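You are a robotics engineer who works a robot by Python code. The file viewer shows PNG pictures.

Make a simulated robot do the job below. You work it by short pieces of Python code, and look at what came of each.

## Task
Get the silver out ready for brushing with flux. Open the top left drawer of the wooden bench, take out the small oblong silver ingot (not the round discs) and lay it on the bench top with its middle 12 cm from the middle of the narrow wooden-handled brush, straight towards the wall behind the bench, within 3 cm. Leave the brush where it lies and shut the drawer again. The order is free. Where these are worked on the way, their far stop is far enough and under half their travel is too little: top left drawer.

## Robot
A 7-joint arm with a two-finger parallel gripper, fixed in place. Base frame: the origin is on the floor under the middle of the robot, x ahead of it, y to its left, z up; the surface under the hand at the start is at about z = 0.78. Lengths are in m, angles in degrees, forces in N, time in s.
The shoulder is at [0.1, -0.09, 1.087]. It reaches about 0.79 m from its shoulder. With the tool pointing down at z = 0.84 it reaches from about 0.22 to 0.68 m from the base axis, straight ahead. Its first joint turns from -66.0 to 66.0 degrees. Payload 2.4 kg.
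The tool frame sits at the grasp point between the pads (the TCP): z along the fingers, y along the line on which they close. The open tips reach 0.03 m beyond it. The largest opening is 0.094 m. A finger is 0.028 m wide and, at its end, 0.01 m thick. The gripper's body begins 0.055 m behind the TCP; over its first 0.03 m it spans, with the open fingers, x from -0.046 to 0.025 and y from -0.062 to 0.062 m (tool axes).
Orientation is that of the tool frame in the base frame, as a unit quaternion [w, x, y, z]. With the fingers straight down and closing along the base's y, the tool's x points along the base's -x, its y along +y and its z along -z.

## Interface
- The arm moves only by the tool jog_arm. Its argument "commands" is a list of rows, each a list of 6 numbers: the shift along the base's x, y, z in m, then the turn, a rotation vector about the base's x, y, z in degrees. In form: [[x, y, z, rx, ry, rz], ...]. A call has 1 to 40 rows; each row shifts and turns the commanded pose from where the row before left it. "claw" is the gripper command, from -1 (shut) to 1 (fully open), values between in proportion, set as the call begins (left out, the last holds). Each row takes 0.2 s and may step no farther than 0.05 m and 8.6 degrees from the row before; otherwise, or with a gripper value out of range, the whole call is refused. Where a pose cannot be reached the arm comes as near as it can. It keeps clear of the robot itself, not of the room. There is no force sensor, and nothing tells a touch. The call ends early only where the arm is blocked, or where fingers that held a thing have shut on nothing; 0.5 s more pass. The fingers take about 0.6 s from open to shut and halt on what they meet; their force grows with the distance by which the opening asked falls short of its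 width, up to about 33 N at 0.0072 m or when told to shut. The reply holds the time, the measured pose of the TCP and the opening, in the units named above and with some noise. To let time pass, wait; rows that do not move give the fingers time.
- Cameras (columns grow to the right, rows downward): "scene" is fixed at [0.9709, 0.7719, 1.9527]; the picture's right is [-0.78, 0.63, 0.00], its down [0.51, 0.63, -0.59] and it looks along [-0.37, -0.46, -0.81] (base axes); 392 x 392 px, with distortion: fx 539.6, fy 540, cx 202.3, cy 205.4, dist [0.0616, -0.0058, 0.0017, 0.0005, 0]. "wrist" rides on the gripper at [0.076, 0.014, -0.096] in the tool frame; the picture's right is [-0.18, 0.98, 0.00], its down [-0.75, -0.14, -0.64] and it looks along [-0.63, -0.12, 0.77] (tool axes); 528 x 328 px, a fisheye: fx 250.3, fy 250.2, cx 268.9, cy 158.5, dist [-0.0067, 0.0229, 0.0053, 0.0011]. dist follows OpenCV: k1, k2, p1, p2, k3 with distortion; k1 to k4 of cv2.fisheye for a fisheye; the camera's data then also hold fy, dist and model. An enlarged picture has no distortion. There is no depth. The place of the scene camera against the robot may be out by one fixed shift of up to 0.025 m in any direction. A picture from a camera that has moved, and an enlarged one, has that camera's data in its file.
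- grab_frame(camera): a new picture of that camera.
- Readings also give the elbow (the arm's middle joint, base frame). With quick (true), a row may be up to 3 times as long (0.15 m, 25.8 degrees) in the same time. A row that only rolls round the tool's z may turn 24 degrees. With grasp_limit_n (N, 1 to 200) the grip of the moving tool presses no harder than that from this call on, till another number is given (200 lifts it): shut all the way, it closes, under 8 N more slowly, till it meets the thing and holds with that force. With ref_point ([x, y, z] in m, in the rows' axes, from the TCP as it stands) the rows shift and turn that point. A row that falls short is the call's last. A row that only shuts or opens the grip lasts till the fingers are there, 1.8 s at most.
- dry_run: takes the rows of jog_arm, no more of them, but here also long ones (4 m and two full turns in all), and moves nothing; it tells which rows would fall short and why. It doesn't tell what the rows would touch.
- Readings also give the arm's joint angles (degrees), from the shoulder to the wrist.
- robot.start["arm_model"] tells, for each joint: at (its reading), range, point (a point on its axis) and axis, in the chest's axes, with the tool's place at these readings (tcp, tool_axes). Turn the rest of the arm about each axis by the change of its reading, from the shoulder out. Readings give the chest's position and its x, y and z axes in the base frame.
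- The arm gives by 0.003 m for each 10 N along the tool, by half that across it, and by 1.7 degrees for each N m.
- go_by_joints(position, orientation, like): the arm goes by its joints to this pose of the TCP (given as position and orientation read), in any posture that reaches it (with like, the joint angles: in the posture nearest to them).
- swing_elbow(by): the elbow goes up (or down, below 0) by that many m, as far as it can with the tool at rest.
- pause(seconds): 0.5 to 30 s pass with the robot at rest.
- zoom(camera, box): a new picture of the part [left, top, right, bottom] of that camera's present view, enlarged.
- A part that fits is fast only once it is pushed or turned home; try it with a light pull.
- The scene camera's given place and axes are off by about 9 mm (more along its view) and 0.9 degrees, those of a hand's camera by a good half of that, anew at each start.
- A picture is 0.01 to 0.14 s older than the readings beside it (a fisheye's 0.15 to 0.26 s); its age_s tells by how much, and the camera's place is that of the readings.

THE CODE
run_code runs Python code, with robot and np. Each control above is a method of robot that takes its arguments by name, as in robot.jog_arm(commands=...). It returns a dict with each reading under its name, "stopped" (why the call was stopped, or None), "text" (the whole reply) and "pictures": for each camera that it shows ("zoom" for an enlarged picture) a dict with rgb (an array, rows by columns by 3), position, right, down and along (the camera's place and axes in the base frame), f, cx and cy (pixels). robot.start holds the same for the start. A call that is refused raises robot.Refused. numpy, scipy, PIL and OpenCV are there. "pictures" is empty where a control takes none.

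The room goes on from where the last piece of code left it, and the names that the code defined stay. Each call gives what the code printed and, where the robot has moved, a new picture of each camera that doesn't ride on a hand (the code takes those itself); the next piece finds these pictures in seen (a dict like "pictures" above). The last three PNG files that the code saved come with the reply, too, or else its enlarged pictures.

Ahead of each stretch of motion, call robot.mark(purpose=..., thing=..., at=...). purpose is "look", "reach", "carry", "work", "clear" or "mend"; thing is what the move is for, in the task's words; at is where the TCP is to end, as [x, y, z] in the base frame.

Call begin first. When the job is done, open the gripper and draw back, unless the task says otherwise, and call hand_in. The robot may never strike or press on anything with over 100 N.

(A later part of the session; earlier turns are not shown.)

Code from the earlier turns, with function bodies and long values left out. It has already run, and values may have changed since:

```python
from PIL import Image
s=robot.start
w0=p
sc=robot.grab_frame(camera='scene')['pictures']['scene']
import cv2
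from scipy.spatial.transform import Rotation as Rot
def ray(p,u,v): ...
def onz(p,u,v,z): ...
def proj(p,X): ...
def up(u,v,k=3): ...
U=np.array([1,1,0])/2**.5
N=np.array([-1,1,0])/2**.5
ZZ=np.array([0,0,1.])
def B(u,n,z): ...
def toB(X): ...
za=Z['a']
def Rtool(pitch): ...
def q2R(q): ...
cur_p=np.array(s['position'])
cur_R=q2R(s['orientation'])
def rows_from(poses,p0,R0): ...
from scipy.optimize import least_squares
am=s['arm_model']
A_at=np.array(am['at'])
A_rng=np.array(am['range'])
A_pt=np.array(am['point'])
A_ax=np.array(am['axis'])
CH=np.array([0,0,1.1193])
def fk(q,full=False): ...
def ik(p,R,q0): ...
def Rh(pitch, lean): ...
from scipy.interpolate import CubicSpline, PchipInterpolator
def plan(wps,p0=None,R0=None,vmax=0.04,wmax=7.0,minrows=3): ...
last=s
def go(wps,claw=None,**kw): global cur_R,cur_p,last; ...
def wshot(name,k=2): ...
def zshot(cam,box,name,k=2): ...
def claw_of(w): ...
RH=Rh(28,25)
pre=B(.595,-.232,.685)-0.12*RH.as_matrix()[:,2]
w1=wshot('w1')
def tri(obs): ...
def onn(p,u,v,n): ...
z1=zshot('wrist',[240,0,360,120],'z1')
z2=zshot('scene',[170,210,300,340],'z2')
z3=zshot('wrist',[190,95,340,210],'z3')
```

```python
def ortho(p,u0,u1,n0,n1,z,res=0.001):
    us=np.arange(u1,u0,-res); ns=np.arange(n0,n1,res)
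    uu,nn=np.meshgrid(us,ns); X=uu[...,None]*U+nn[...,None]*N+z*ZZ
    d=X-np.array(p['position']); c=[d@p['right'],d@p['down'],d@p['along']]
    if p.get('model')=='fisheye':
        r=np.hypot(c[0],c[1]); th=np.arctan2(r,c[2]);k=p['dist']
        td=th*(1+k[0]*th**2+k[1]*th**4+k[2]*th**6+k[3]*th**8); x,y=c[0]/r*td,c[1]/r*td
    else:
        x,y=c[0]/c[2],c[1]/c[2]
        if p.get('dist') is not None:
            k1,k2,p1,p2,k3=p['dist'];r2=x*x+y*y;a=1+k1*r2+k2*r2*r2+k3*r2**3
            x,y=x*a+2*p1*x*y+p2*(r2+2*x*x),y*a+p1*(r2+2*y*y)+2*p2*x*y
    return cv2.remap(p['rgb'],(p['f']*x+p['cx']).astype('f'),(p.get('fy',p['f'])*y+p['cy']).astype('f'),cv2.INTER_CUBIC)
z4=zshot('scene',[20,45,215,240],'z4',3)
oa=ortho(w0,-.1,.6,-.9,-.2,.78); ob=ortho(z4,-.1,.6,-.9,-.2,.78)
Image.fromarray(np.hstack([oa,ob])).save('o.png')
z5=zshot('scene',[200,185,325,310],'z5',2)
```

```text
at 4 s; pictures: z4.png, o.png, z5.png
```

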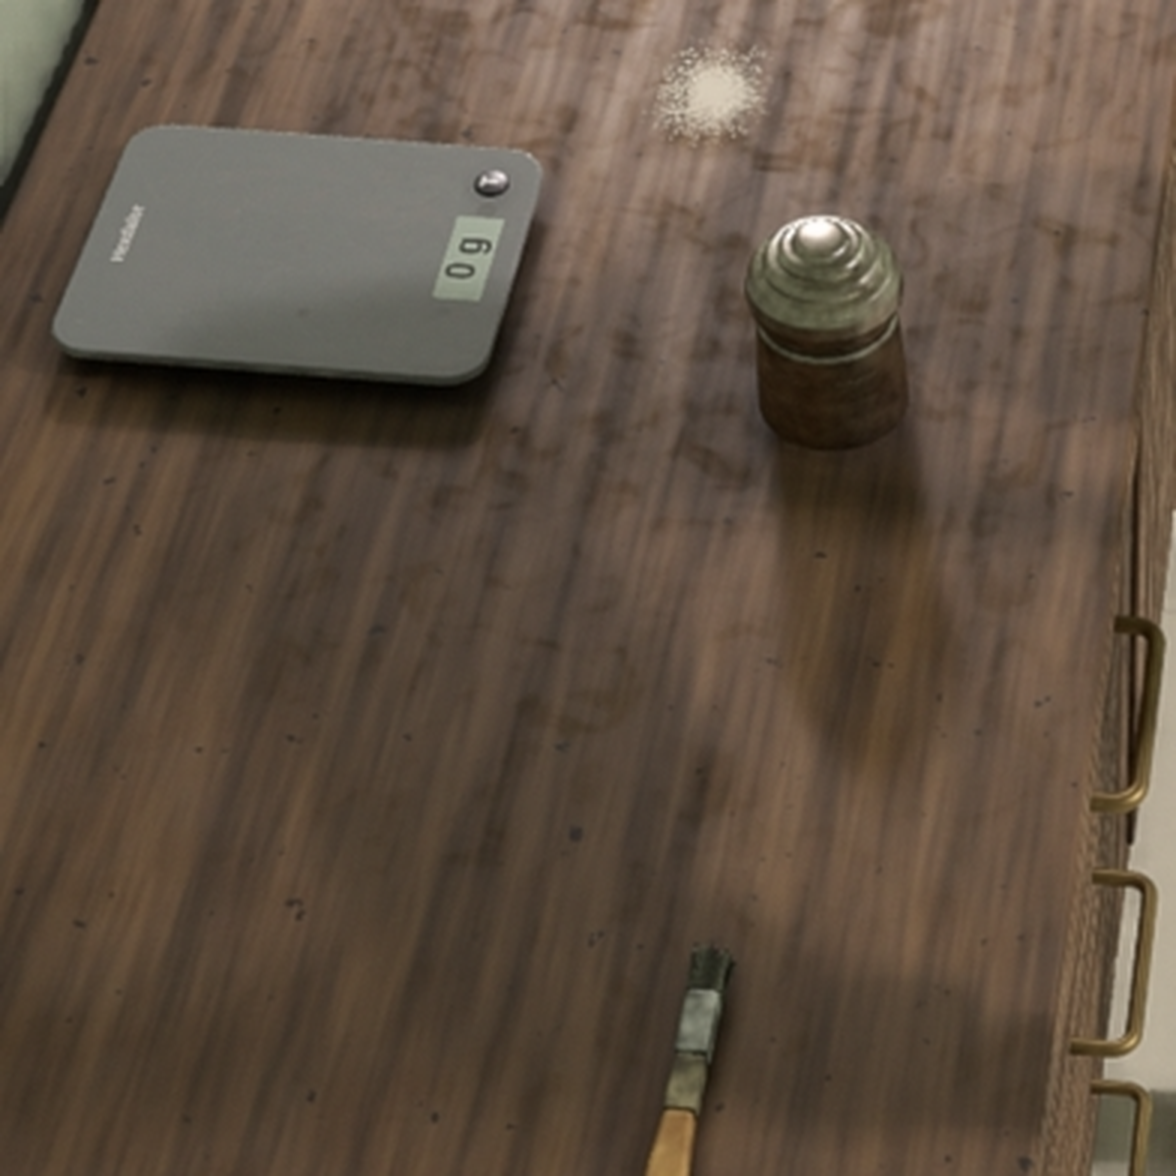

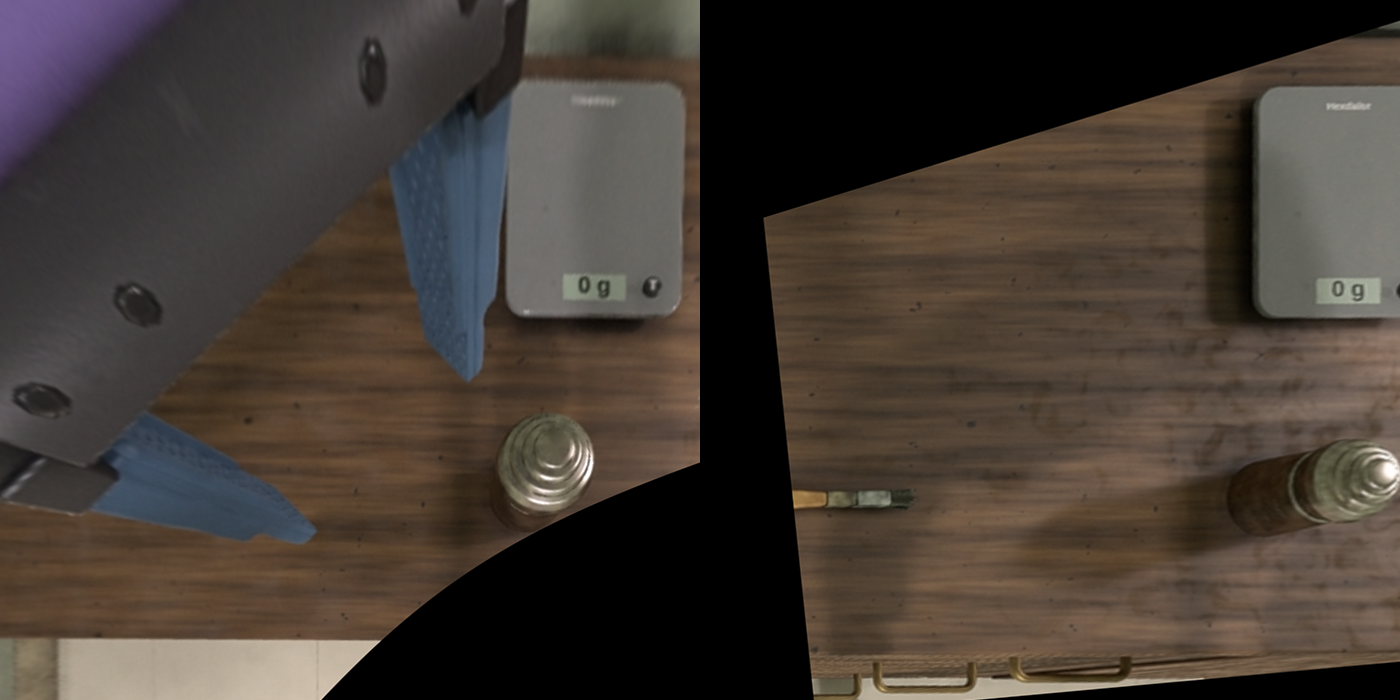

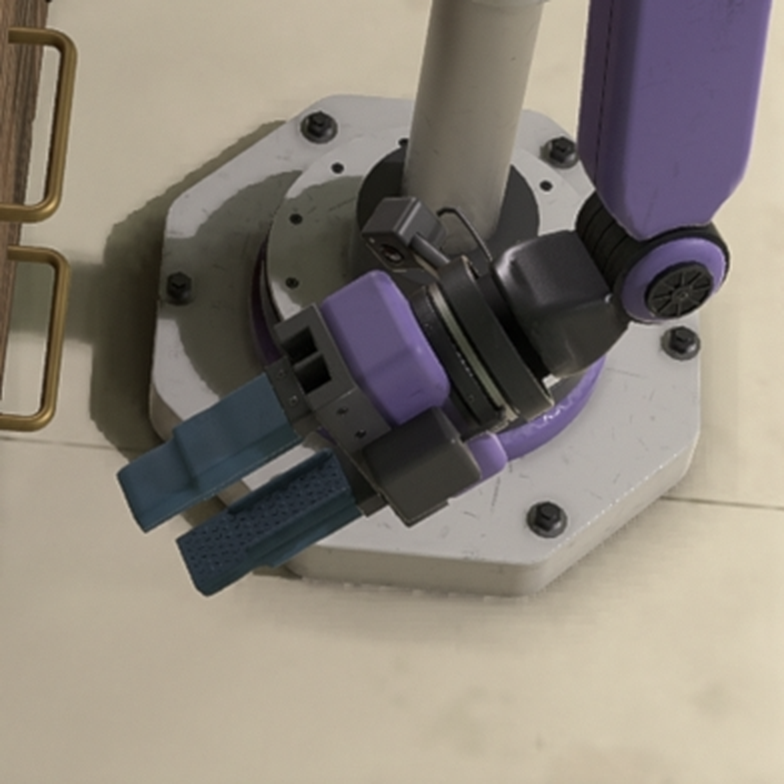

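```python
def tag(p,r): p['tcp']=np.array(r['position']); p['R']=q2R(r['orientation']); return p
tag(w0,s)
for p in (w1,z1,z3): tag(p,last)
def corr(p,c):
    q=dict(p)
    if 'tcp' in p:
        dR=Rot.from_rotvec(p['R'].apply(c[9:12])); q['position']=np.array(p['position'])+p['R'].apply(c[6:9])
    else:
        dR=Rot.from_rotvec(c[3:6]); q['position']=np.array(p['position'])+c[:3]
    for k in('right','down','along'): q[k]=dR.apply(np.array(p[k]))
    return q
feats={ # name:(on bench top?, obs)
'A':(1,[(w0,620,368,2),(z4,575,833,3)]),'B':(1,[(w0,590,326,2),(z4,561,747,3)]),'C':(1,[(w0,524,133,2),(z4,821,555,3)]),
'D':(1,[(w0,739,69,2),(z4,1043,703,3)]),'E':(1,[(w0,597,206,2),(z4,700,772,3)]),'btn':(0,[(w0,146,229,2),(z4,491,182,3)]),
'pow':(1,[(w0,76,62,2),(z4,710,93,3)]),'zero':(0,[(w0,210,266,2),(z4,459,271,3)]),'jar':(0,[(w0,300,103,2),(z4,820,231,3)]),
'cor':(1,[(w0,1007,389,2),(z3,386,823,2),(za,292,675,2)]),'cor2':(0,[(z3,484,757,2),(za,291,707,2)]),
'bf':(0,[(z1,530,845,2),(za,402,326,2)]),'bn':(0,[(z1,495,125,2),(za,425,81,2)])}
P1=np.array(last['position']);R1=q2R(last['orientation'])
def tp(P,R,x,y,z): return P+R.apply([x,y,z])
known=[(z3,248,273,2,P1,R1,(1,-1,.0452)),(z3,776,185,2,P1,R1,(1,1,.0452)),(z3,325,475,2,P1,R1,(-1,-1,.0452)),
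(w0,375,243,2,w0['tcp'],w0['R'],(1,-1,.0937)),(w0,682,194,2,w0['tcp'],w0['R'],(1,1,.0937)),(w0,402,300,2,w0['tcp'],w0['R'],(-1,-1,.0937)),
(z2,352,372,2,P1,R1,(1,1,.0452)),(z2,373,415,2,P1,R1,(-1,1,.0452))]
def ang(p,u,v,k,X):
    r=ray(p,*up(u,v,k)); d=X-p['position']; d=d/np.linalg.norm(d); return np.cross(r,d)
def solve():
    names=list(feats)
    X0=[B(*tri([(p,*up(u,v,k)) for p,u,v,k in feats[n][1]])[0]) for n in names]
    def f(x):
        c=x[:12]; zt=x[12]; hw,tz,zb=x[13:16]; res=[c[:3]/.013,c[3:6]/.011,c[6:9]/.004,c[9:12]/.006,[(zt-.78)/.004,(hw-.014)/.001,(tz-.03)/.001,(zb-.045)/.02]]
        for i,n in enumerate(names):
            X=x[16+3*i:19+3*i]
            if feats[n][0]: res.append([(X[2]-zt)/.0005])
            for p,u,v,k in feats[n][1]: res.append(ang(corr(p,c),u,v,k,X)/(.004 if 'tcp' in p else .001))
        for p,u,v,k,P,R,(a,b,w) in known:
            res.append(ang(corr(p,c),u,v,k,tp(P,R,a*hw,b*w/2,tz))/(.006 if 'tcp' in p else .001))
        bc=np.mean([onz(corr(z5,c),*up(*q,2),zb) for q in [(178,286),(682,341),(318,125),(547,517)]],0)
        res.append(bc[:2]/.002)
        return np.concatenate(res)
    r=least_squares(f,np.r_[np.zeros(12),.78,.014,.03,.045,np.ravel(X0)])
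    sd=np.sqrt(np.diag(np.linalg.inv(r.jac.T@r.jac)))
    print('cost',r.cost,len(r.fun),'\nscene',r.x[:3],np.degrees(r.x[3:6]),'\nwrist',r.x[6:9],np.degrees(r.x[9:12]),r.x[12:16])
    for i,n in enumerate(names): print(n,toB(r.x[16+3*i:19+3*i]),sd[16+3*i:19+3*i])
    return r.x[:12],r.x[12]
C,ZT=solve()
```

```text
cost 473.325287777447 130 
scene [-0.0123 -0.0186  0.002 ] [ 0.8479 -1.1372 -0.2801] 
wrist [ 0.001   0.0018 -0.0065] [ 0.0627  1.3981 -0.5976] [0.7712 0.0122 0.0291 0.025 ]
A [ 0.3442 -0.4902  0.7721] [0.0017 0.0016 0.0015]
B [ 0.3004 -0.4915  0.7717] [0.0017 0.0015 0.0015]
C [ 0.1722 -0.3913  0.7716] [0.0014 0.0013 0.0015]
D [ 0.2526 -0.2744  0.7717] [0.0013 0.0014 0.0015]
E [ 0.268  -0.4203  0.7683] [0.0015 0.0014 0.0015]
btn [-0.0424 -0.5906  0.804 ] [0.0021 0.0043 0.0041]
pow [-0.1595 -0.5036  0.7713] [0.0024 0.0029 0.0015]
zero [ 0.0196 -0.5945  0.8004] [0.002  0.0034 0.0036]
jar [ 0.0741 -0.3939  0.8946] [0.0012 0.0022 0.0037]
cor [ 0.8448 -0.2505  0.7714] [0.0018 0.0017 0.0014]
cor2 [ 0.8476 -0.252   0.7431] [0.002  0.0018 0.0021]
bf [ 0.6554 -0.2361  0.6387] [0.0018 0.0012 0.0014]
bn [ 0.5427 -0.2381  0.639 ] [0.0017 0.001  0.0014]
at 4 s; pictures: none, as the robot has not moved
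```

```python
del feats['E']
C,ZT=solve()
for n,(b,o) in feats.items(): print(n,tri([(corr(p,C),*up(u,v,k)) for p,u,v,k in o]))
```

```text
cost 112.12795303031982 123 
scene [-0.0047 -0.0221 -0.0025] [ 1.042  -0.7843 -0.0543] 
wrist [ 0.0015  0.0013 -0.0043] [ 0.0624  1.1915 -0.7442] [0.7762 0.0122 0.0306 0.0261]
A [ 0.3479 -0.4905  0.7765] [0.0017 0.0016 0.0015]
B [ 0.3037 -0.4918  0.7762] [0.0017 0.0015 0.0015]
C [ 0.1744 -0.3919  0.7762] [0.0014 0.0013 0.0015]
D [ 0.2535 -0.2764  0.7762] [0.0013 0.0014 0.0015]
btn [-0.045  -0.5977  0.7954] [0.0021 0.0043 0.0042]
pow [-0.1503 -0.5037  0.7762] [0.0024 0.0029 0.0015]
zero [ 0.0185 -0.601   0.7927] [0.0021 0.0034 0.0036]
jar [ 0.0718 -0.3987  0.8853] [0.0012 0.0022 0.0037]
cor [ 0.8482 -0.2512  0.7759] [0.0018 0.0017 0.0015]
cor2 [ 0.8498 -0.2529  0.7426] [0.002  0.0018 0.0021]
bf [ 0.6572 -0.2375  0.6379] [0.0018 0.0012 0.0014]
bn [ 0.5444 -0.2401  0.6381] [0.0017 0.001  0.0015]
A (array([ 0.3479, -0.4902,  0.782 ]), [0.0132, 0.0132])
B (array([ 0.3037, -0.4919,  0.7756]), [0.003, 0.003])
C (array([ 0.1745, -0.3922,  0.7767]), [0.0015, 0.0015])
D (array([ 0.2535, -0.2766,  0.7762]), [0.0009, 0.0009])
btn (array([-0.045 , -0.5977,  0.7954]), [0.0013, 0.0013])
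pow (array([-0.1519, -0.5044,  0.7746]), [0.0007, 0.0007])
zero (array([ 0.0185, -0.601 ,  0.7927]), [0.0013, 0.0013])
jar (array([ 0.0714, -0.3999,  0.8861]), [0.0028, 0.0028])
cor (array([ 0.8464, -0.2503,  0.7714]), [0.0025, 0.0025, 0.0023])
cor2 (array([ 0.85  , -0.2524,  0.7425]), [0.0015, 0.0015])
bf (array([ 0.6572, -0.2375,  0.6379]), [0.0002, 0.0002])
bn (array([ 0.5442, -0.2403,  0.6382]), [0.0006, 0.0006])
at 4 s; pictures: none, as the robot has not moved
```

```python
print(proj(w0,B(.6-.248,-.9+.421,.78))*2+.5, proj(z4,B(.6-.271,-.9+.424,.78))*3+1, toB(onz(z4,*up(575,833,3),.78)), toB(onz(w0,*up(620,368,2),.78)))
del feats['A']; del feats['B']
C,ZT=solve()
for n,(b,o) in feats.items(): print(n,tri([(corr(p,C),*up(u,v,k)) for p,u,v,k in o]))
print('edge scene',[toB(onz(corr(sc,C),*up(*q),ZT)) for q in [(517,1122),(570,760),(620,380),(665,50)]])
print('edge w0',[toB(onz(corr(w0,C),*up(*q,2),ZT)) for q in [(1007,389),(725,2),(870,160)]])
print('post base',toB(onz(corr(z1,C),*up(422,757,2),.639)),toB(onz(corr(z1,C),*up(345,25,2),.639)))
print('bar',[toB(onz(corr(z1,C),*up(*q,2),.639)) for q in [(526,260),(531,500),(536,800)]],[toB(onz(corr(za,C),*up(*q,2),.639)) for q in [(430,110),(420,205),(409,300)]])
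```

```text
[648.7979 339.1939] [575.8336 833.5724] [ 0.3288 -0.4765  0.78  ] [ 0.354  -0.5172  0.78  ]
cost 20.5736504040923 109 
scene [ 0.0011 -0.0171 -0.0243] [ 0.6421 -0.1654  0.0697] 
wrist [ 0.0025  0.0015 -0.0044] [-0.0182  0.6473 -0.5117] [0.7764 0.0122 0.0299 0.0455]
C [ 0.1759 -0.3918  0.7764] [0.0014 0.0013 0.0016]
D [ 0.2555 -0.2765  0.7764] [0.0013 0.0014 0.0015]
btn [-0.0429 -0.5955  0.7968] [0.0021 0.0043 0.0041]
pow [-0.1489 -0.5025  0.7764] [0.0024 0.003  0.0016]
zero [ 0.0203 -0.5988  0.794 ] [0.0021 0.0034 0.0036]
jar [ 0.0718 -0.3992  0.8832] [0.0013 0.0022 0.0036]
cor [ 0.8476 -0.2488  0.7763] [0.0019 0.0018 0.0015]
cor2 [ 0.8487 -0.2495  0.7447] [0.002  0.0018 0.0021]
bf [ 0.656  -0.2345  0.6397] [0.0018 0.0012 0.0014]
bn [ 0.5439 -0.2374  0.6394] [0.0017 0.001  0.0014]
C (array([ 0.176 , -0.3917,  0.7767]), [0.0002, 0.0002])
D (array([ 0.2555, -0.2764,  0.7762]), [0.0005, 0.0005])
btn (array([-0.0429, -0.5955,  0.7968]), [0.0001, 0.0001])
pow (array([-0.1486, -0.5023,  0.7767]), [0.0004, 0.0004])
zero (array([ 0.0203, -0.5988,  0.794 ]), [0.0004, 0.0004])
jar (array([ 0.0716, -0.3999,  0.8836]), [0.0016, 0.0016])
cor (array([ 0.8479, -0.2498,  0.7752]), [0.0035, 0.0027, 0.0013])
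cor2 (array([ 0.8488, -0.249 ,  0.7447]), [0.0013, 0.0013])
bf (array([ 0.656 , -0.2346,  0.6397]), [0.0004, 0.0004])
bn (array([ 0.5437, -0.2377,  0.6396]), [0.0008, 0.0008])
edge scene [array([ 0.8467, -0.2527,  0.7764]), array([ 0.5481, -0.2506,  0.7764]), array([ 0.1171, -0.2531,  0.7764]), array([-0.4085, -0.2542,  0.7764])]
edge w0 [array([ 0.8431, -0.2535,  0.7764]), array([ 0.2208, -0.252 ,  0.7764]), array([ 0.3788, -0.2512,  0.7764])]
post base [ 0.6633 -0.2675  0.639 ] [ 0.5452 -0.2671  0.639 ]
bar [array([ 0.5569, -0.2324,  0.639 ]), array([ 0.5888, -0.2326,  0.639 ]), array([ 0.645 , -0.2331,  0.639 ])] [array([ 0.5562, -0.2346,  0.639 ]), array([ 0.6008, -0.2338,  0.639 ]), array([ 0.6438, -0.2334,  0.639 ])]
at 4 s; pictures: none, as the robot has not moved
```

```python
for pit,ln in [(28,25),(28,35),(32,30),(32,35),(35,25),(35,30),(35,35),(40,25),(40,30)]:
    R=Rh(pit,ln); zt=R.as_matrix()[:,2]
    ns=(-.233,-.15,-.05,0,.04,.08,.12)
    r=robot.dry_run(commands=rows_from([(B(.585,-.233,.639)-0.06*zt,R)]+[(B(.585,n,.639)-.015*zt,R) for n in ns],cur_p,cur_R))
    print(pit,ln,r['text'][:130])
```

```text
28 25 would fall short: row 6, 7, 8 (row 6: joint 1, 3 at its end (1 is at the shoulder); short by 0.04 m and 0.0 degrees; no clear post
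28 35 would fall short: row 7, 8 (row 7: joint 1, 3 at its end (1 is at the shoulder); short by 0.029 m and 0.0 degrees; no clear postur
32 30 would fall short: row 8 (row 8: joint 1, 3 at its end (1 is at the shoulder); short by 0.041 m and 0.0 degrees; no clear posture r
32 35 would fall short: row 8 (row 8: joint 1, 3 at its end (1 is at the shoulder); short by 0.027 m and 0.0 degrees; no clear posture r
35 25 would fall short: row 8 (row 8: joint 1, 3 at its end (1 is at the shoulder); short by 0.041 m and 0.0 degrees; no clear posture r
35 30 would fall short: row 8 (row 8: joint 1, 3 at its end (1 is at the shoulder); short by 0.019 m and 0.0 degrees; no clear posture r
35 35 every row is in reach
40 25 every row is in reach
40 30 every row is in reach
at 4 s; pictures: scene
```

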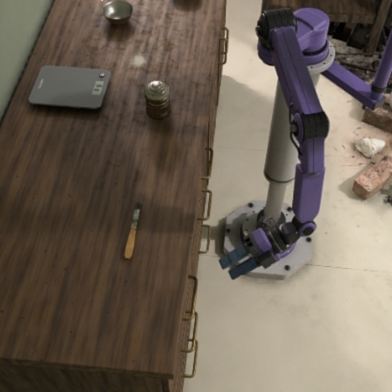

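```python
RH=Rh(35,30); zt=RH.as_matrix()[:,2]
bar=B(.588,-.233,.639)
robot.mark(purpose='reach',thing='top left drawer handle',at=list(map(float,bar-.015*zt)))
r=go([(bar-0.058*zt,RH)],claw=claw_of(.030),vmax=.025)
w2=tag(wshot('w2'),last)
z6=tag(zshot('wrist',[190,0,350,200],'z6'),last)
z7=zshot('scene',[165,235,265,335],'z7')
print(z6['rgb'].shape,[proj(corr(z6,C),B(u,n,.639))*2+.5 for u,n in [(.56,-.233),(.588,-.233),(.645,-.233),(.663,-.2675)]])
```

```text
6 rows; t: 5.6
position: [0.5317, 0.2595, 0.6675]
orientation: [0.382, -0.439, 0.746, -0.323]
gripper_width: 0.0305
joint angles: [0.6, -52.3, 104.9, 60.3, -109.8, 54.0, 93.1]
elbow: [0.3054, 0.2147, 1.0213]
joints allow a turn about the tool's z of: [110.0, -270.0]
 stopped None B [ 0.5595 -0.1925  0.6675] err [ 0.0005 -0.0006 -0.0003] [0.0391 0.1613 0.0763]
(528, 528, 3) [array([477.6205, 508.4619]), array([511.0478, 623.1772]), array([555.467 , 775.6146]), array([467.0117, 708.3323])]
at 6 s; pictures: scene, w2.png, z6.png, z7.png
```

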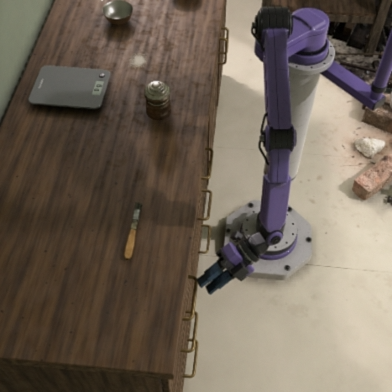

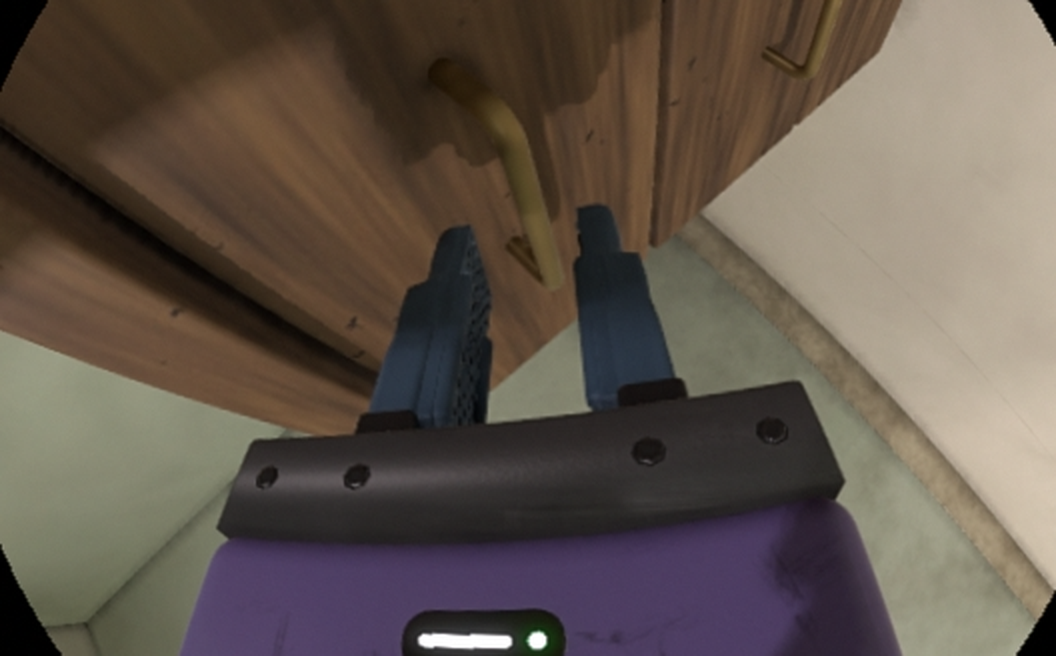

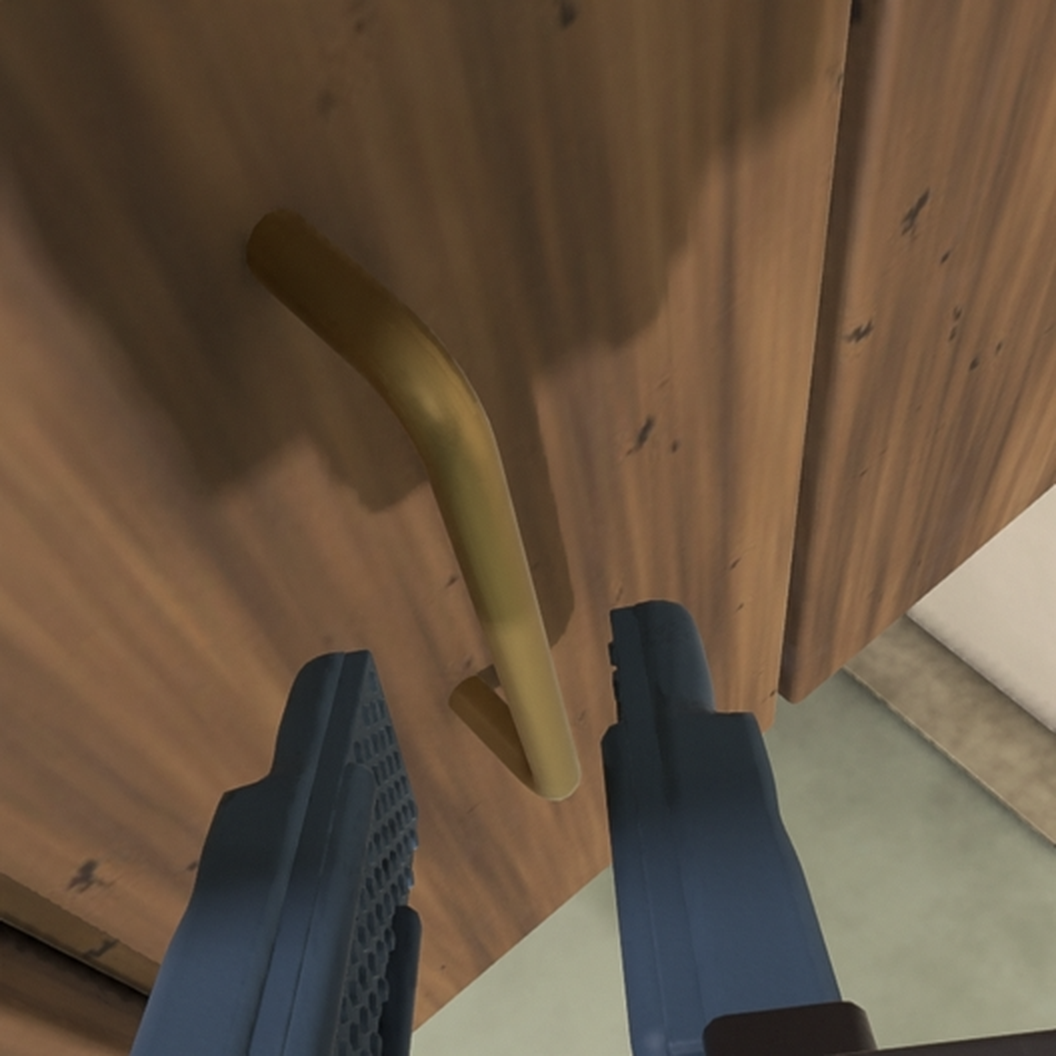

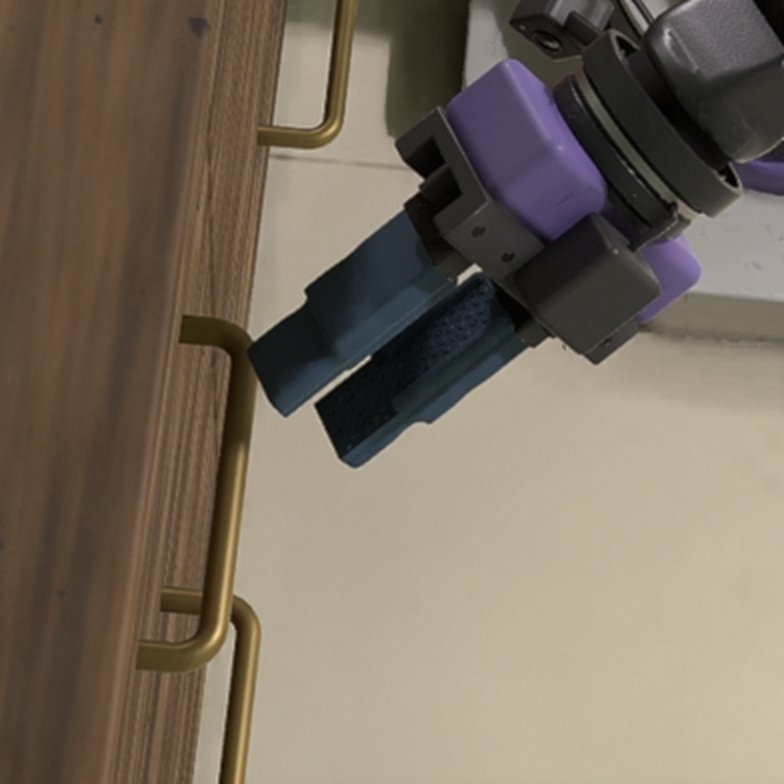

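```python
P2=np.array(last['position']);R2=q2R(last['orientation'])
feats['bf'][1].append((z6,553,775,2)); feats['bn'][1].append((z6,425,378,2))
feats.update({'k1':(0,[(z1,692,422,2),(z6,645,432,2)]),'k2':(0,[(z1,970,360,2),(z6,860,332,2)]),'k3':(0,[(z3,252,122,2),(z6,84,877,2)]),'k4':(0,[(z1,436,567,2),(z6,452,580,2)]),'k5':(0,[(z1,774,679,2),(z6,734,563,2)])})
known+= [(z7,316,405,2,P2,R2,(1,1,.0305)),(z7,340,457,2,P2,R2,(-1,1,.0305)),(z6,368,650,2,P2,R2,(1,-1,.0305)),(z6,611,609,2,P2,R2,(1,1,.0305))]
C,ZT=solve()
for zb in (.637,.640,.643):
  print('bar',zb,[toB(onz(corr(p,C),*up(*q,2),zb)) for p,q in [(z1,(531,500)),(z6,(511,623)),(za,(420,205))]])
for pit,ln in [(40,30),(45,30),(45,35),(48,30)]:
    R=Rh(pit,ln); z_=R.as_matrix()[:,2]
    ns=(0,.04,.08,.12,.15,.18,.21,.24)
    r=robot.dry_run(commands=rows_from([(bar-0.015*zt,RH)]+[(B(.588,n,.639)-.015*z_,R) for n in ns],cur_p,cur_R))
    print(pit,ln,r['text'][:130])
```

```text
cost 29.755591686063067 157 
scene [ 0.0008 -0.0177 -0.0228] [ 0.6163 -0.2771 -0.0662] 
wrist [ 0.0019  0.0018 -0.0054] [-0.0183  0.9437 -0.4642] [0.7762 0.0124 0.03   0.0428]
C [ 0.1754 -0.3914  0.7762] [0.0014 0.0013 0.0016]
D [ 0.2553 -0.276   0.7762] [0.0013 0.0013 0.0015]
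btn [-0.0436 -0.5946  0.7974] [0.002  0.0043 0.0041]
pow [-0.1505 -0.502   0.7762] [0.0023 0.0029 0.0016]
zero [ 0.0196 -0.5981  0.7944] [0.002  0.0034 0.0036]
jar [ 0.0717 -0.3986  0.884 ] [0.0012 0.0022 0.0036]
cor [ 0.8474 -0.2499  0.776 ] [0.0017 0.0016 0.0015]
cor2 [ 0.8486 -0.2509  0.7443] [0.0019 0.0017 0.0021]
bf [ 0.6557 -0.2367  0.6377] [0.0016 0.001  0.001 ]
bn [ 0.5434 -0.2393  0.6377] [0.0016 0.0007 0.0009]
k1 [ 0.6378 -0.2787  0.5727] [0.0078 0.0015 0.0041]
k2 [ 0.662  -0.2793  0.5039] [0.0102 0.0022 0.0075]
k3 [ 0.6321 -0.2748  0.7225] [0.0047 0.0011 0.0011]
k4 [ 0.6341 -0.2771  0.6274] [0.0063 0.0013 0.0021]
k5 [ 0.7123 -0.2773  0.5457] [0.0098 0.003  0.0052]
bar 0.637 [array([ 0.5907, -0.2349,  0.637 ]), array([ 0.5945, -0.2368,  0.637 ]), array([ 0.5999, -0.2349,  0.637 ])]
bar 0.64 [array([ 0.5865, -0.2307,  0.64  ]), array([ 0.5842, -0.2306,  0.64  ]), array([ 0.6013, -0.2347,  0.64  ])]
bar 0.643 [array([ 0.5822, -0.2264,  0.643 ]), array([ 0.5738, -0.2244,  0.643 ]), array([ 0.6028, -0.2345,  0.643 ])]
40 30 would fall short: row 6, 7, 8, 9 (row 6: joint 1, 3 at its end (1 is at the shoulder); short by 0.011 m and 0.0 degrees; no clear 
45 30 would fall short: row 7, 8, 9 (row 7: joint 1, 3 at its end (1 is at the shoulder); short by 0.011 m and 0.0 degrees; no clear pos
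45 35 would fall short: row 8, 9 (row 8: joint 1, 3 at its end (1 is at the shoulder); short by 0.027 m and 0.0 degrees; no clear postur
48 30 would fall short: row 8, 9 (row 8: joint 1, 3 at its end (1 is at the shoulder); short by 0.024 m and 0.0 degrees; no clear postur
at 6 s; pictures: scene
```

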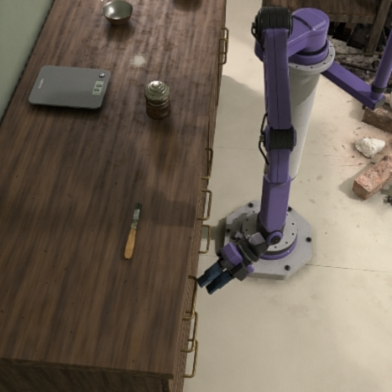

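```python
bar=B(.588,-.235,.638)
robot.mark(purpose='reach',thing='top left drawer handle',at=list(map(float,bar-.014*zt)))
r=go([(bar-0.014*zt,RH)],vmax=.018)
r=robot.jog_arm(commands=[[0]*6],claw=-1,grasp_limit_n=22); last=r; print(r['text'],toB(np.array(r['position'])-cur_p))
w3=tag(wshot('w3'),last)
z7=zshot('scene',[165,235,265,335],'z7')
```

```text
4 rows; t: 6.6
position: [0.569, 0.2496, 0.6439]
orientation: [0.382, -0.44, 0.745, -0.324]
gripper_width: 0.0305
joint angles: [-2.8, -42.8, 112.7, 46.0, -111.2, 50.0, 86.1]
elbow: [0.313, 0.1918, 0.9816]
joints allow a turn about the tool's z of: [100.0, -270.0]
 stopped None B [ 0.5788 -0.2258  0.6439] err [-0.0022 -0.0008 -0.0011] [-0.1274  0.1044  0.1681]
t: 8.6
position: [0.5684, 0.2499, 0.647]
orientation: [0.381, -0.44, 0.745, -0.327]
gripper_width: 0.0098
joint angles: [-2.7, -43.1, 112.1, 46.6, -110.9, 50.3, 85.8]
elbow: [0.3133, 0.1919, 0.9859]
joints allow a turn about the tool's z of: [100.0, -270.0]
chest position: [-0.0001, 0.0001, 1.1183]
chest axes: [[1.0, 0.0, 0.0001], [0.0, 1.0, 0.0001], [-0.0001, -0.0001, 1.0]] [-0.0024 -0.0001  0.002 ]
at 9 s; pictures: scene, w3.png, z7.png
```

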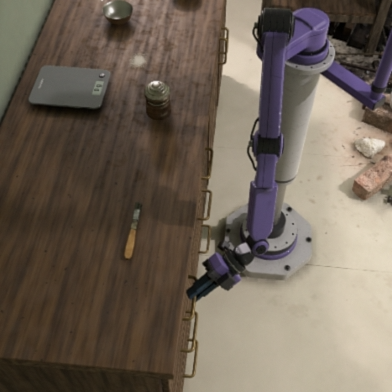

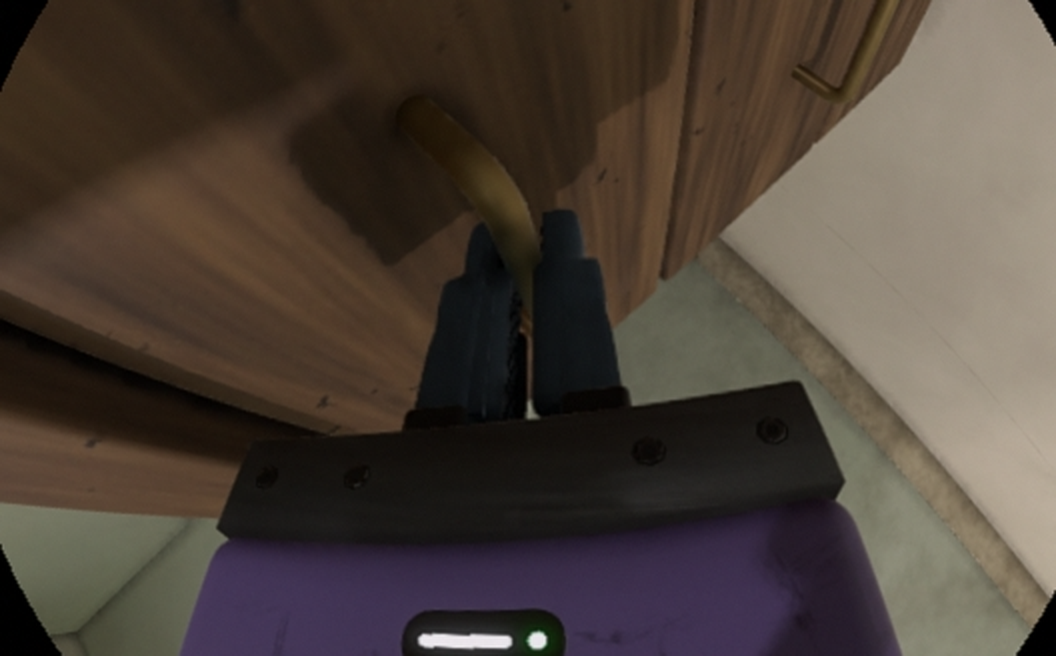

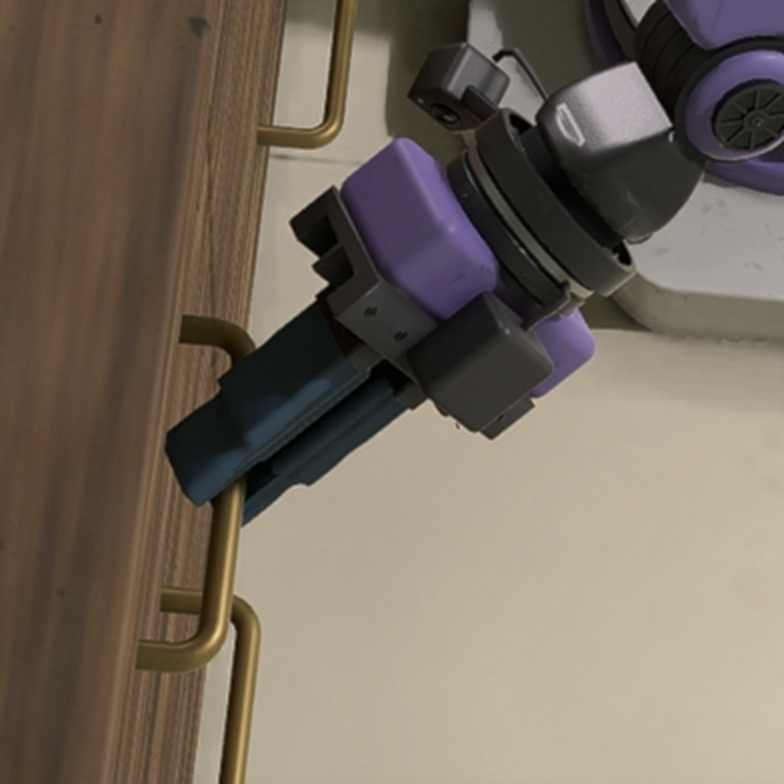

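```python
g0=cur_p+B(-.001,0,.002)
robot.mark(purpose='work',thing='top left drawer',at=list(map(float,g0+.22*N)))
r=go([(g0+.03*N,RH),(g0+.22*N,RH)],vmax=.016)
w4=tag(wshot('w4'),last)
z8=zshot('scene',[160,210,340,390],'z8',3)
```

```text
15 rows; t: 11.9
position: [0.4182, 0.4023, 0.6477]
orientation: [0.379, -0.44, 0.745, -0.33]
gripper_width: 0.0097
joint angles: [-27.7, -42.9, 114.0, 40.9, -84.0, 59.7, 79.5]
elbow: [0.2045, 0.3047, 0.9766]
joints allow a turn about the tool's z of: [100.0, -260.0]
 stopped None B [ 0.5802 -0.0112  0.6477] err [ 0.0002 -0.0062  0.0007] [-0.7904  0.0594 -0.2064]
at 12 s; pictures: scene, w4.png, z8.png
```

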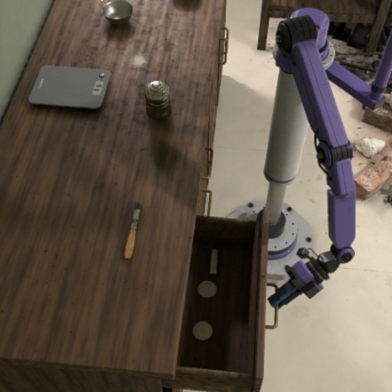

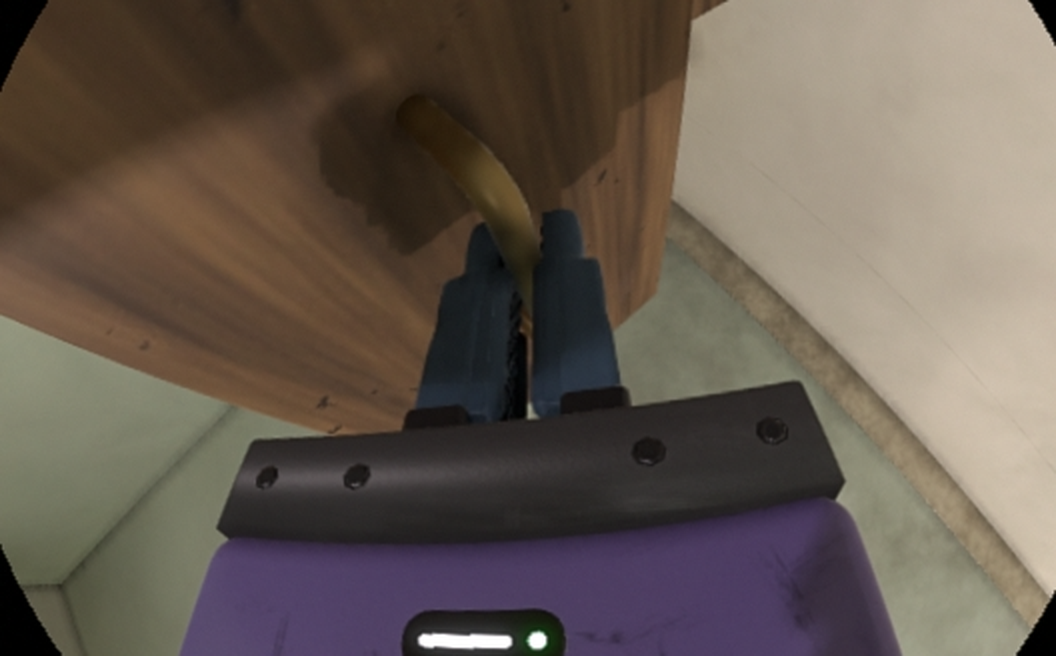

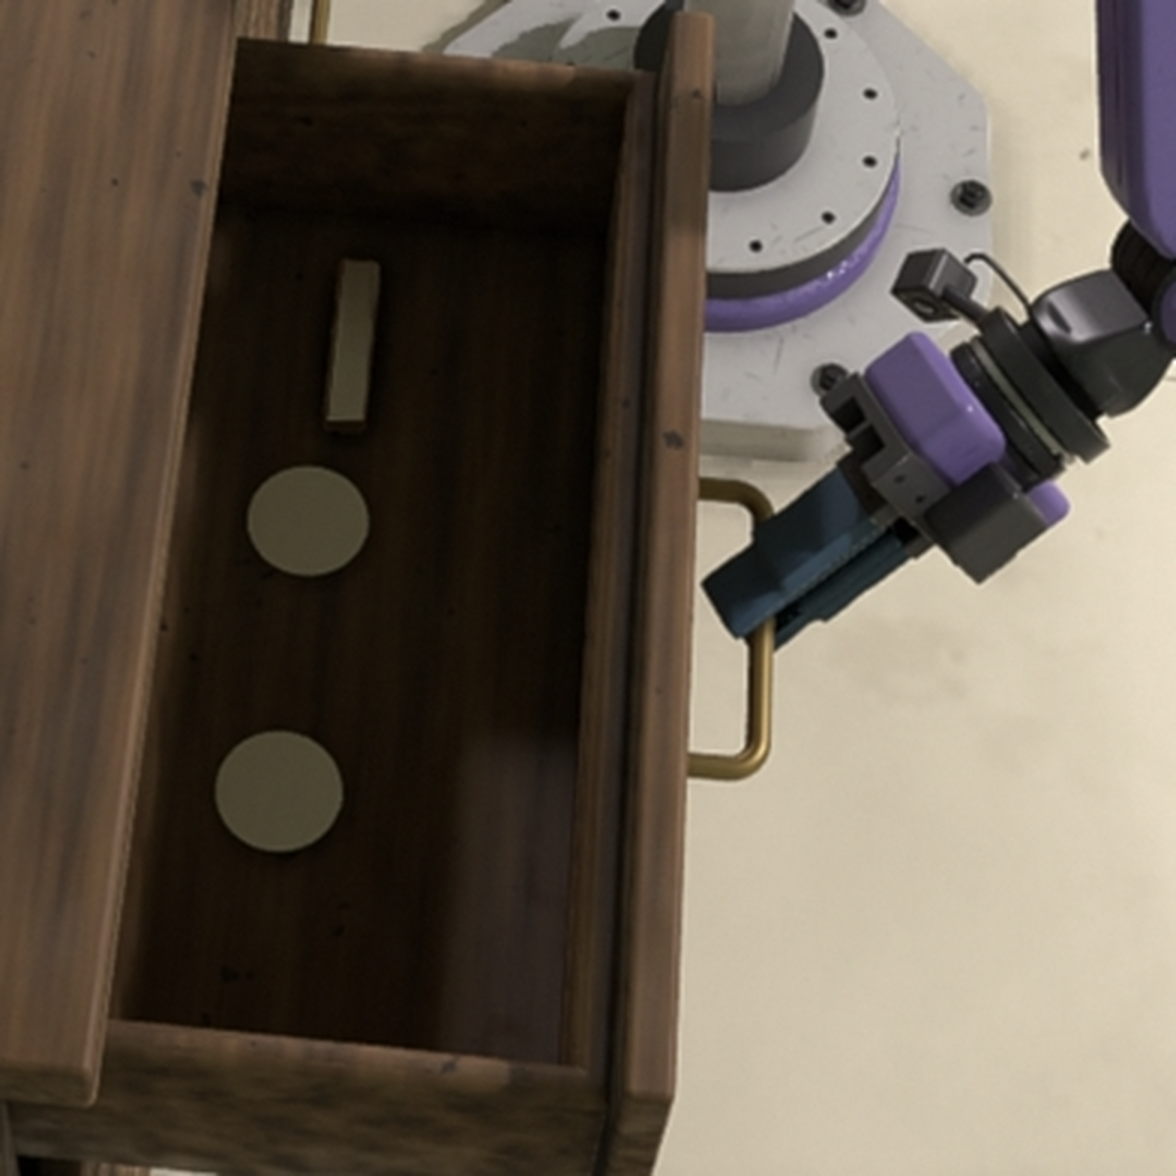

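```python
z8c=corr(z8,C)
for zf in (.56,.58,.60): print(zf,'ingot',[toB(onz(z8c,*up(*q,3),zf+.01)) for q in [(344,261),(379,262),(364,421),(328,420)]],'floor edge',toB(onz(z8c,*up(420,220,3),zf)))
for z_ in (.70,.72,.74): print(z_,'side top',toB(onz(z8c,*up(420,72,3),z_)),toB(onz(z8c,*up(400,1047,3),z_)),'front',toB(onz(z8c,*up(712,14,3),z_)),toB(onz(z8c,*up(672,1096,3),z_)))
robot.mark(purpose='work',thing='top left drawer',at=list(map(float,g0+.30*N)))
r=go([(g0+.235*N,RH)],vmax=.012,minrows=2)
```

```text
0.56 ingot [array([ 0.4078, -0.2041,  0.57  ]), array([ 0.4067, -0.1885,  0.57  ]), array([ 0.4871, -0.1881,  0.57  ]), array([ 0.4882, -0.2036,  0.57  ])] floor edge [ 0.3767 -0.1722  0.56  ]
0.58 ingot [array([ 0.4197, -0.2034,  0.59  ]), array([ 0.4186, -0.188 ,  0.59  ]), array([ 0.4979, -0.1876,  0.59  ]), array([ 0.499 , -0.2029,  0.59  ])] floor edge [ 0.389  -0.1719  0.58  ]
0.6 ingot [array([ 0.4317, -0.2026,  0.61  ]), array([ 0.4306, -0.1875,  0.61  ]), array([ 0.5086, -0.187 ,  0.61  ]), array([ 0.5098, -0.2022,  0.61  ])] floor edge [ 0.4014 -0.1716  0.6   ]
0.7 side top [ 0.3906 -0.1761  0.7   ] [ 0.8027 -0.1502  0.7   ] front [ 0.348  -0.0553  0.7   ] [ 0.81   -0.0545  0.7   ]
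0.72 side top [ 0.4041 -0.1757  0.72  ] [ 0.8095 -0.1502  0.72  ] front [ 0.3622 -0.0569  0.72  ] [ 0.8167 -0.0561  0.72  ]
0.74 side top [ 0.4176 -0.1754  0.74  ] [ 0.8163 -0.1503  0.74  ] front [ 0.3764 -0.0585  0.74  ] [ 0.8234 -0.0577  0.74  ]
3 rows; t: 12.9
position: [0.408, 0.4116, 0.6476]
orientation: [0.379, -0.44, 0.745, -0.33]
gripper_width: 0.0097
joint angles: [-30.1, -41.9, 114.6, 39.2, -82.3, 60.4, 78.3]
elbow: [0.1922, 0.3089, 0.9749]
joints allow a turn about the tool's z of: [100.0, -260.0]
 stopped None B [0.5795 0.0025 0.6476] err [-0.0005 -0.0074  0.0006] [-0.7904  0.0594 -0.2064]
at 13 s; pictures: scene
```

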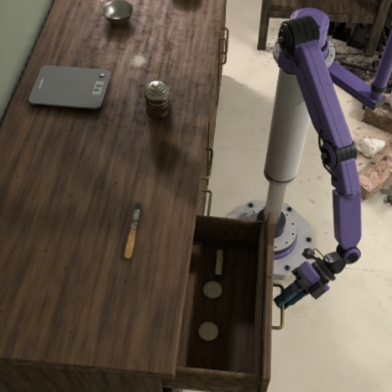

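```python
barg=g0+.014*zt
def hpose(d):
    pit=35+np.clip((d-.235)/.135,0,1)*10; R=Rh(pit,30)
    return (barg+d*N-.014*R.as_matrix()[:,2],R)
robot.mark(purpose='work',thing='top left drawer',at=list(map(float,hpose(.34)[0])))
for d in (.27,.305,.34):
    r=go([hpose(d)],vmax=.014)
    if r is None or r['stopped'] or (np.array(r['position'])-cur_p)@N<-.011 or r['gripper_width']<.007: break
print(d)
w4=tag(wshot('w4'),last)
z8=zshot('scene',[170,200,362,392],'z8',3)
```

```text
4 rows; t: 14.1
position: [0.3823, 0.4374, 0.6478]
orientation: [0.373, -0.438, 0.756, -0.312]
gripper_width: 0.0098
joint angles: [-34.0, -40.9, 114.3, 37.4, -77.9, 60.0, 76.9]
elbow: [0.1771, 0.3203, 0.9749]
joints allow a turn about the tool's z of: [100.0, -260.0]
 stopped None B [0.5796 0.039  0.6478] err [-0.0004 -0.0056  0.0004] [-0.8961  0.0571 -0.3482]
4 rows; t: 15.3
position: [0.3579, 0.4625, 0.6481]
orientation: [0.369, -0.437, 0.766, -0.295]
gripper_width: 0.0098
joint angles: [-38.2, -39.2, 114.4, 34.7, -73.9, 59.8, 75.4]
elbow: [0.164, 0.3296, 0.9764]
joints allow a turn about the tool's z of: [100.0, -250.0]
 stopped None B [0.5801 0.074  0.6481] err [ 0.0001 -0.0053  0.0003] [-1.0677 -0.1748 -0.3256]
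4 rows; t: 16.5
position: [0.333, 0.4873, 0.6492]
orientation: [0.363, -0.435, 0.777, -0.275]
gripper_width: 0.0097
joint angles: [-45.1, -34.0, 113.9, 33.6, -70.9, 58.9, 74.8]
elbow: [0.144, 0.3448, 0.9771]
joints allow a turn about the tool's z of: [100.0, -250.0]
 stopped None B [0.58   0.1091 0.6492] err [ 0.     -0.0048  0.001 ] [-1.0022 -0.0711 -0.3791]
0.34
at 16 s; pictures: scene, w4.png, z8.png
```

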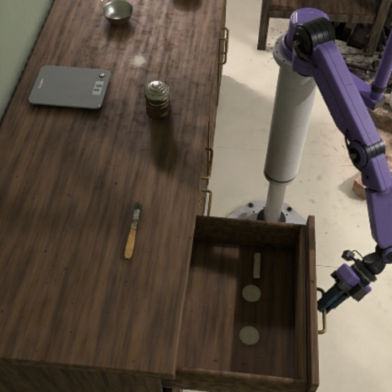

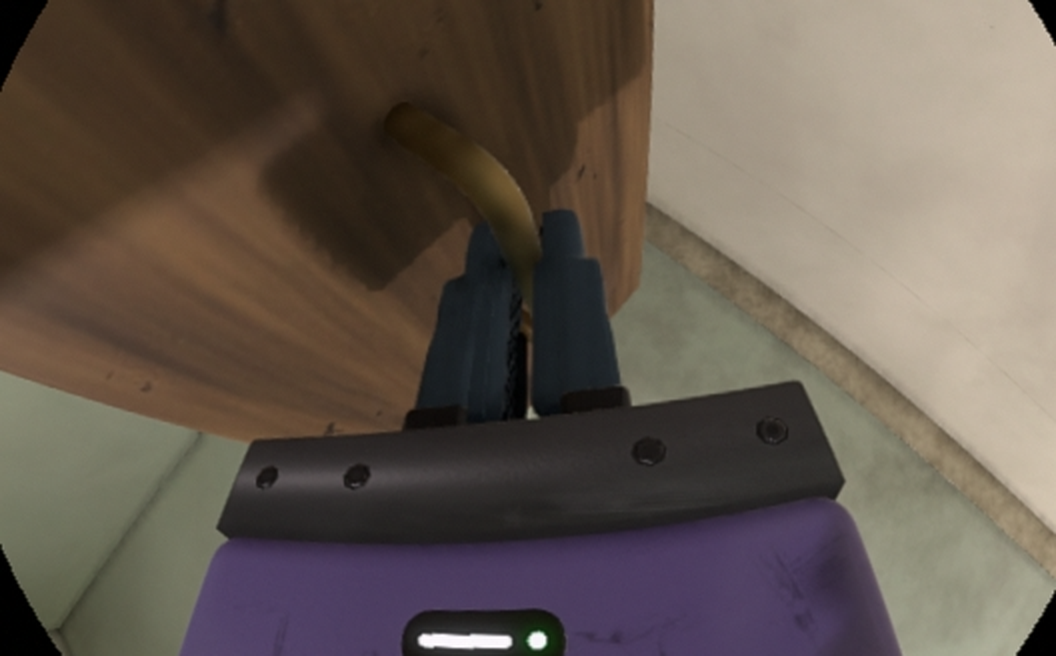

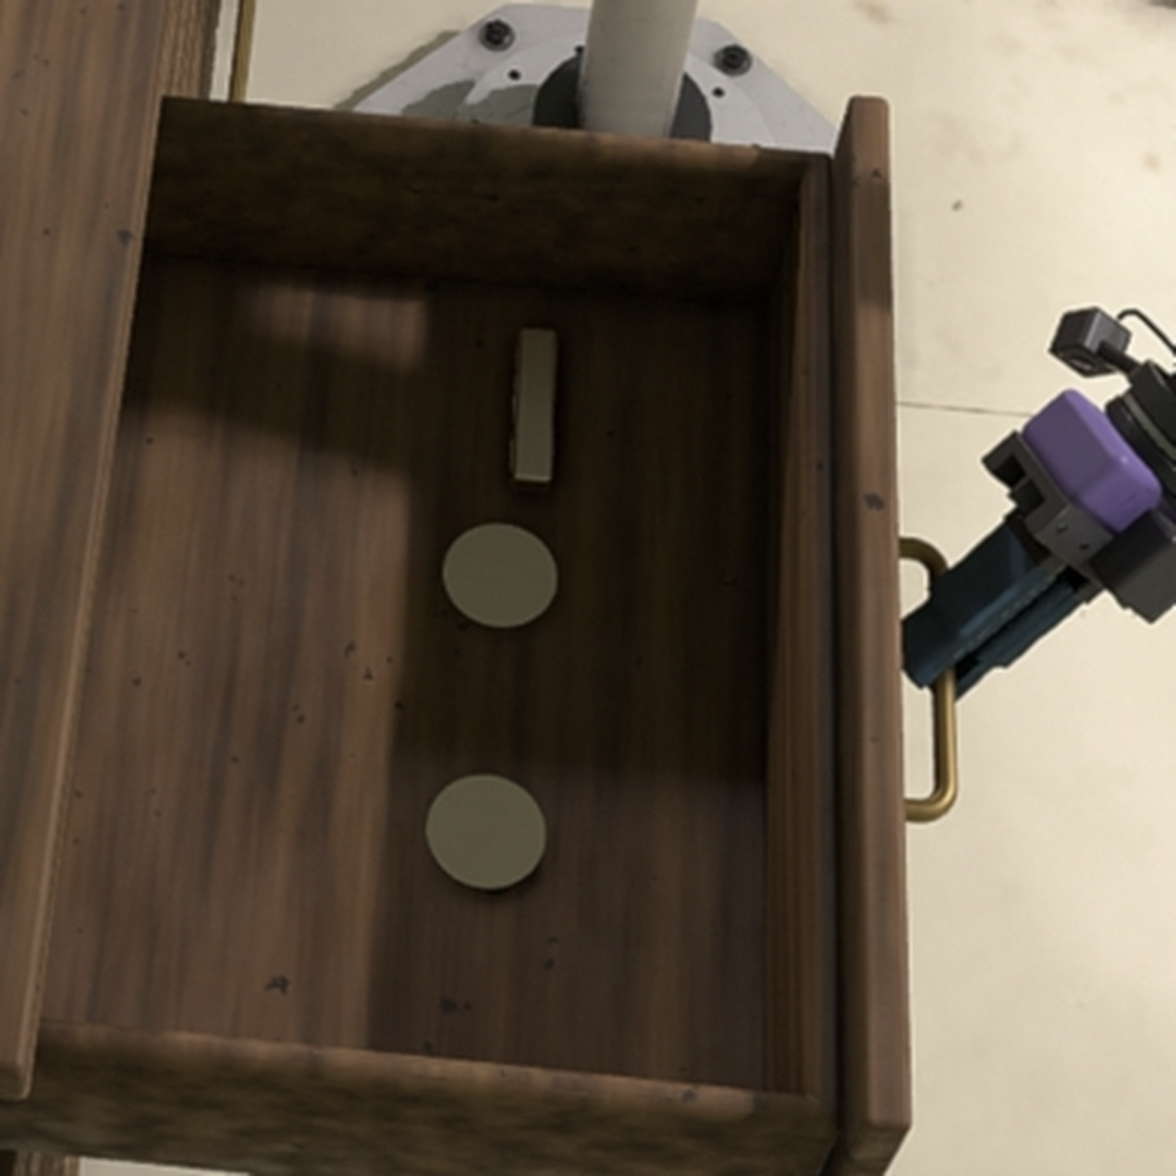

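```python
z8_335=z8
def hpose(d):
    pit=35+np.clip((d-.235)/.135,0,1.25)*10; R=Rh(pit,30)
    return (barg+d*N-.014*R.as_matrix()[:,2],R)
robot.mark(purpose='work',thing='top left drawer',at=list(map(float,hpose(.372)[0])))
r=go([hpose(.372)],vmax=.014)
w4=tag(wshot('w4'),last)
z8=zshot('scene',[180,200,372,392],'z8',3)
```

```text
4 rows; t: 17.8
position: [0.3308, 0.4913, 0.6491]
orientation: [0.355, -0.432, 0.782, -0.275]
gripper_width: 0.0097
joint angles: [-46.5, -32.6, 114.1, 32.5, -69.3, 59.0, 73.4]
elbow: [0.1426, 0.3479, 0.9754]
joints allow a turn about the tool's z of: [100.0, -250.0]
 stopped stopped in row 4: the arm was blocked; the commanded pose is now the measured one B [0.5813 0.1135 0.6491] err [ 0.0013 -0.0321  0.0005] [-2.8143 -0.8985 -1.1125]
at 18 s; pictures: scene, w4.png, z8.png
```

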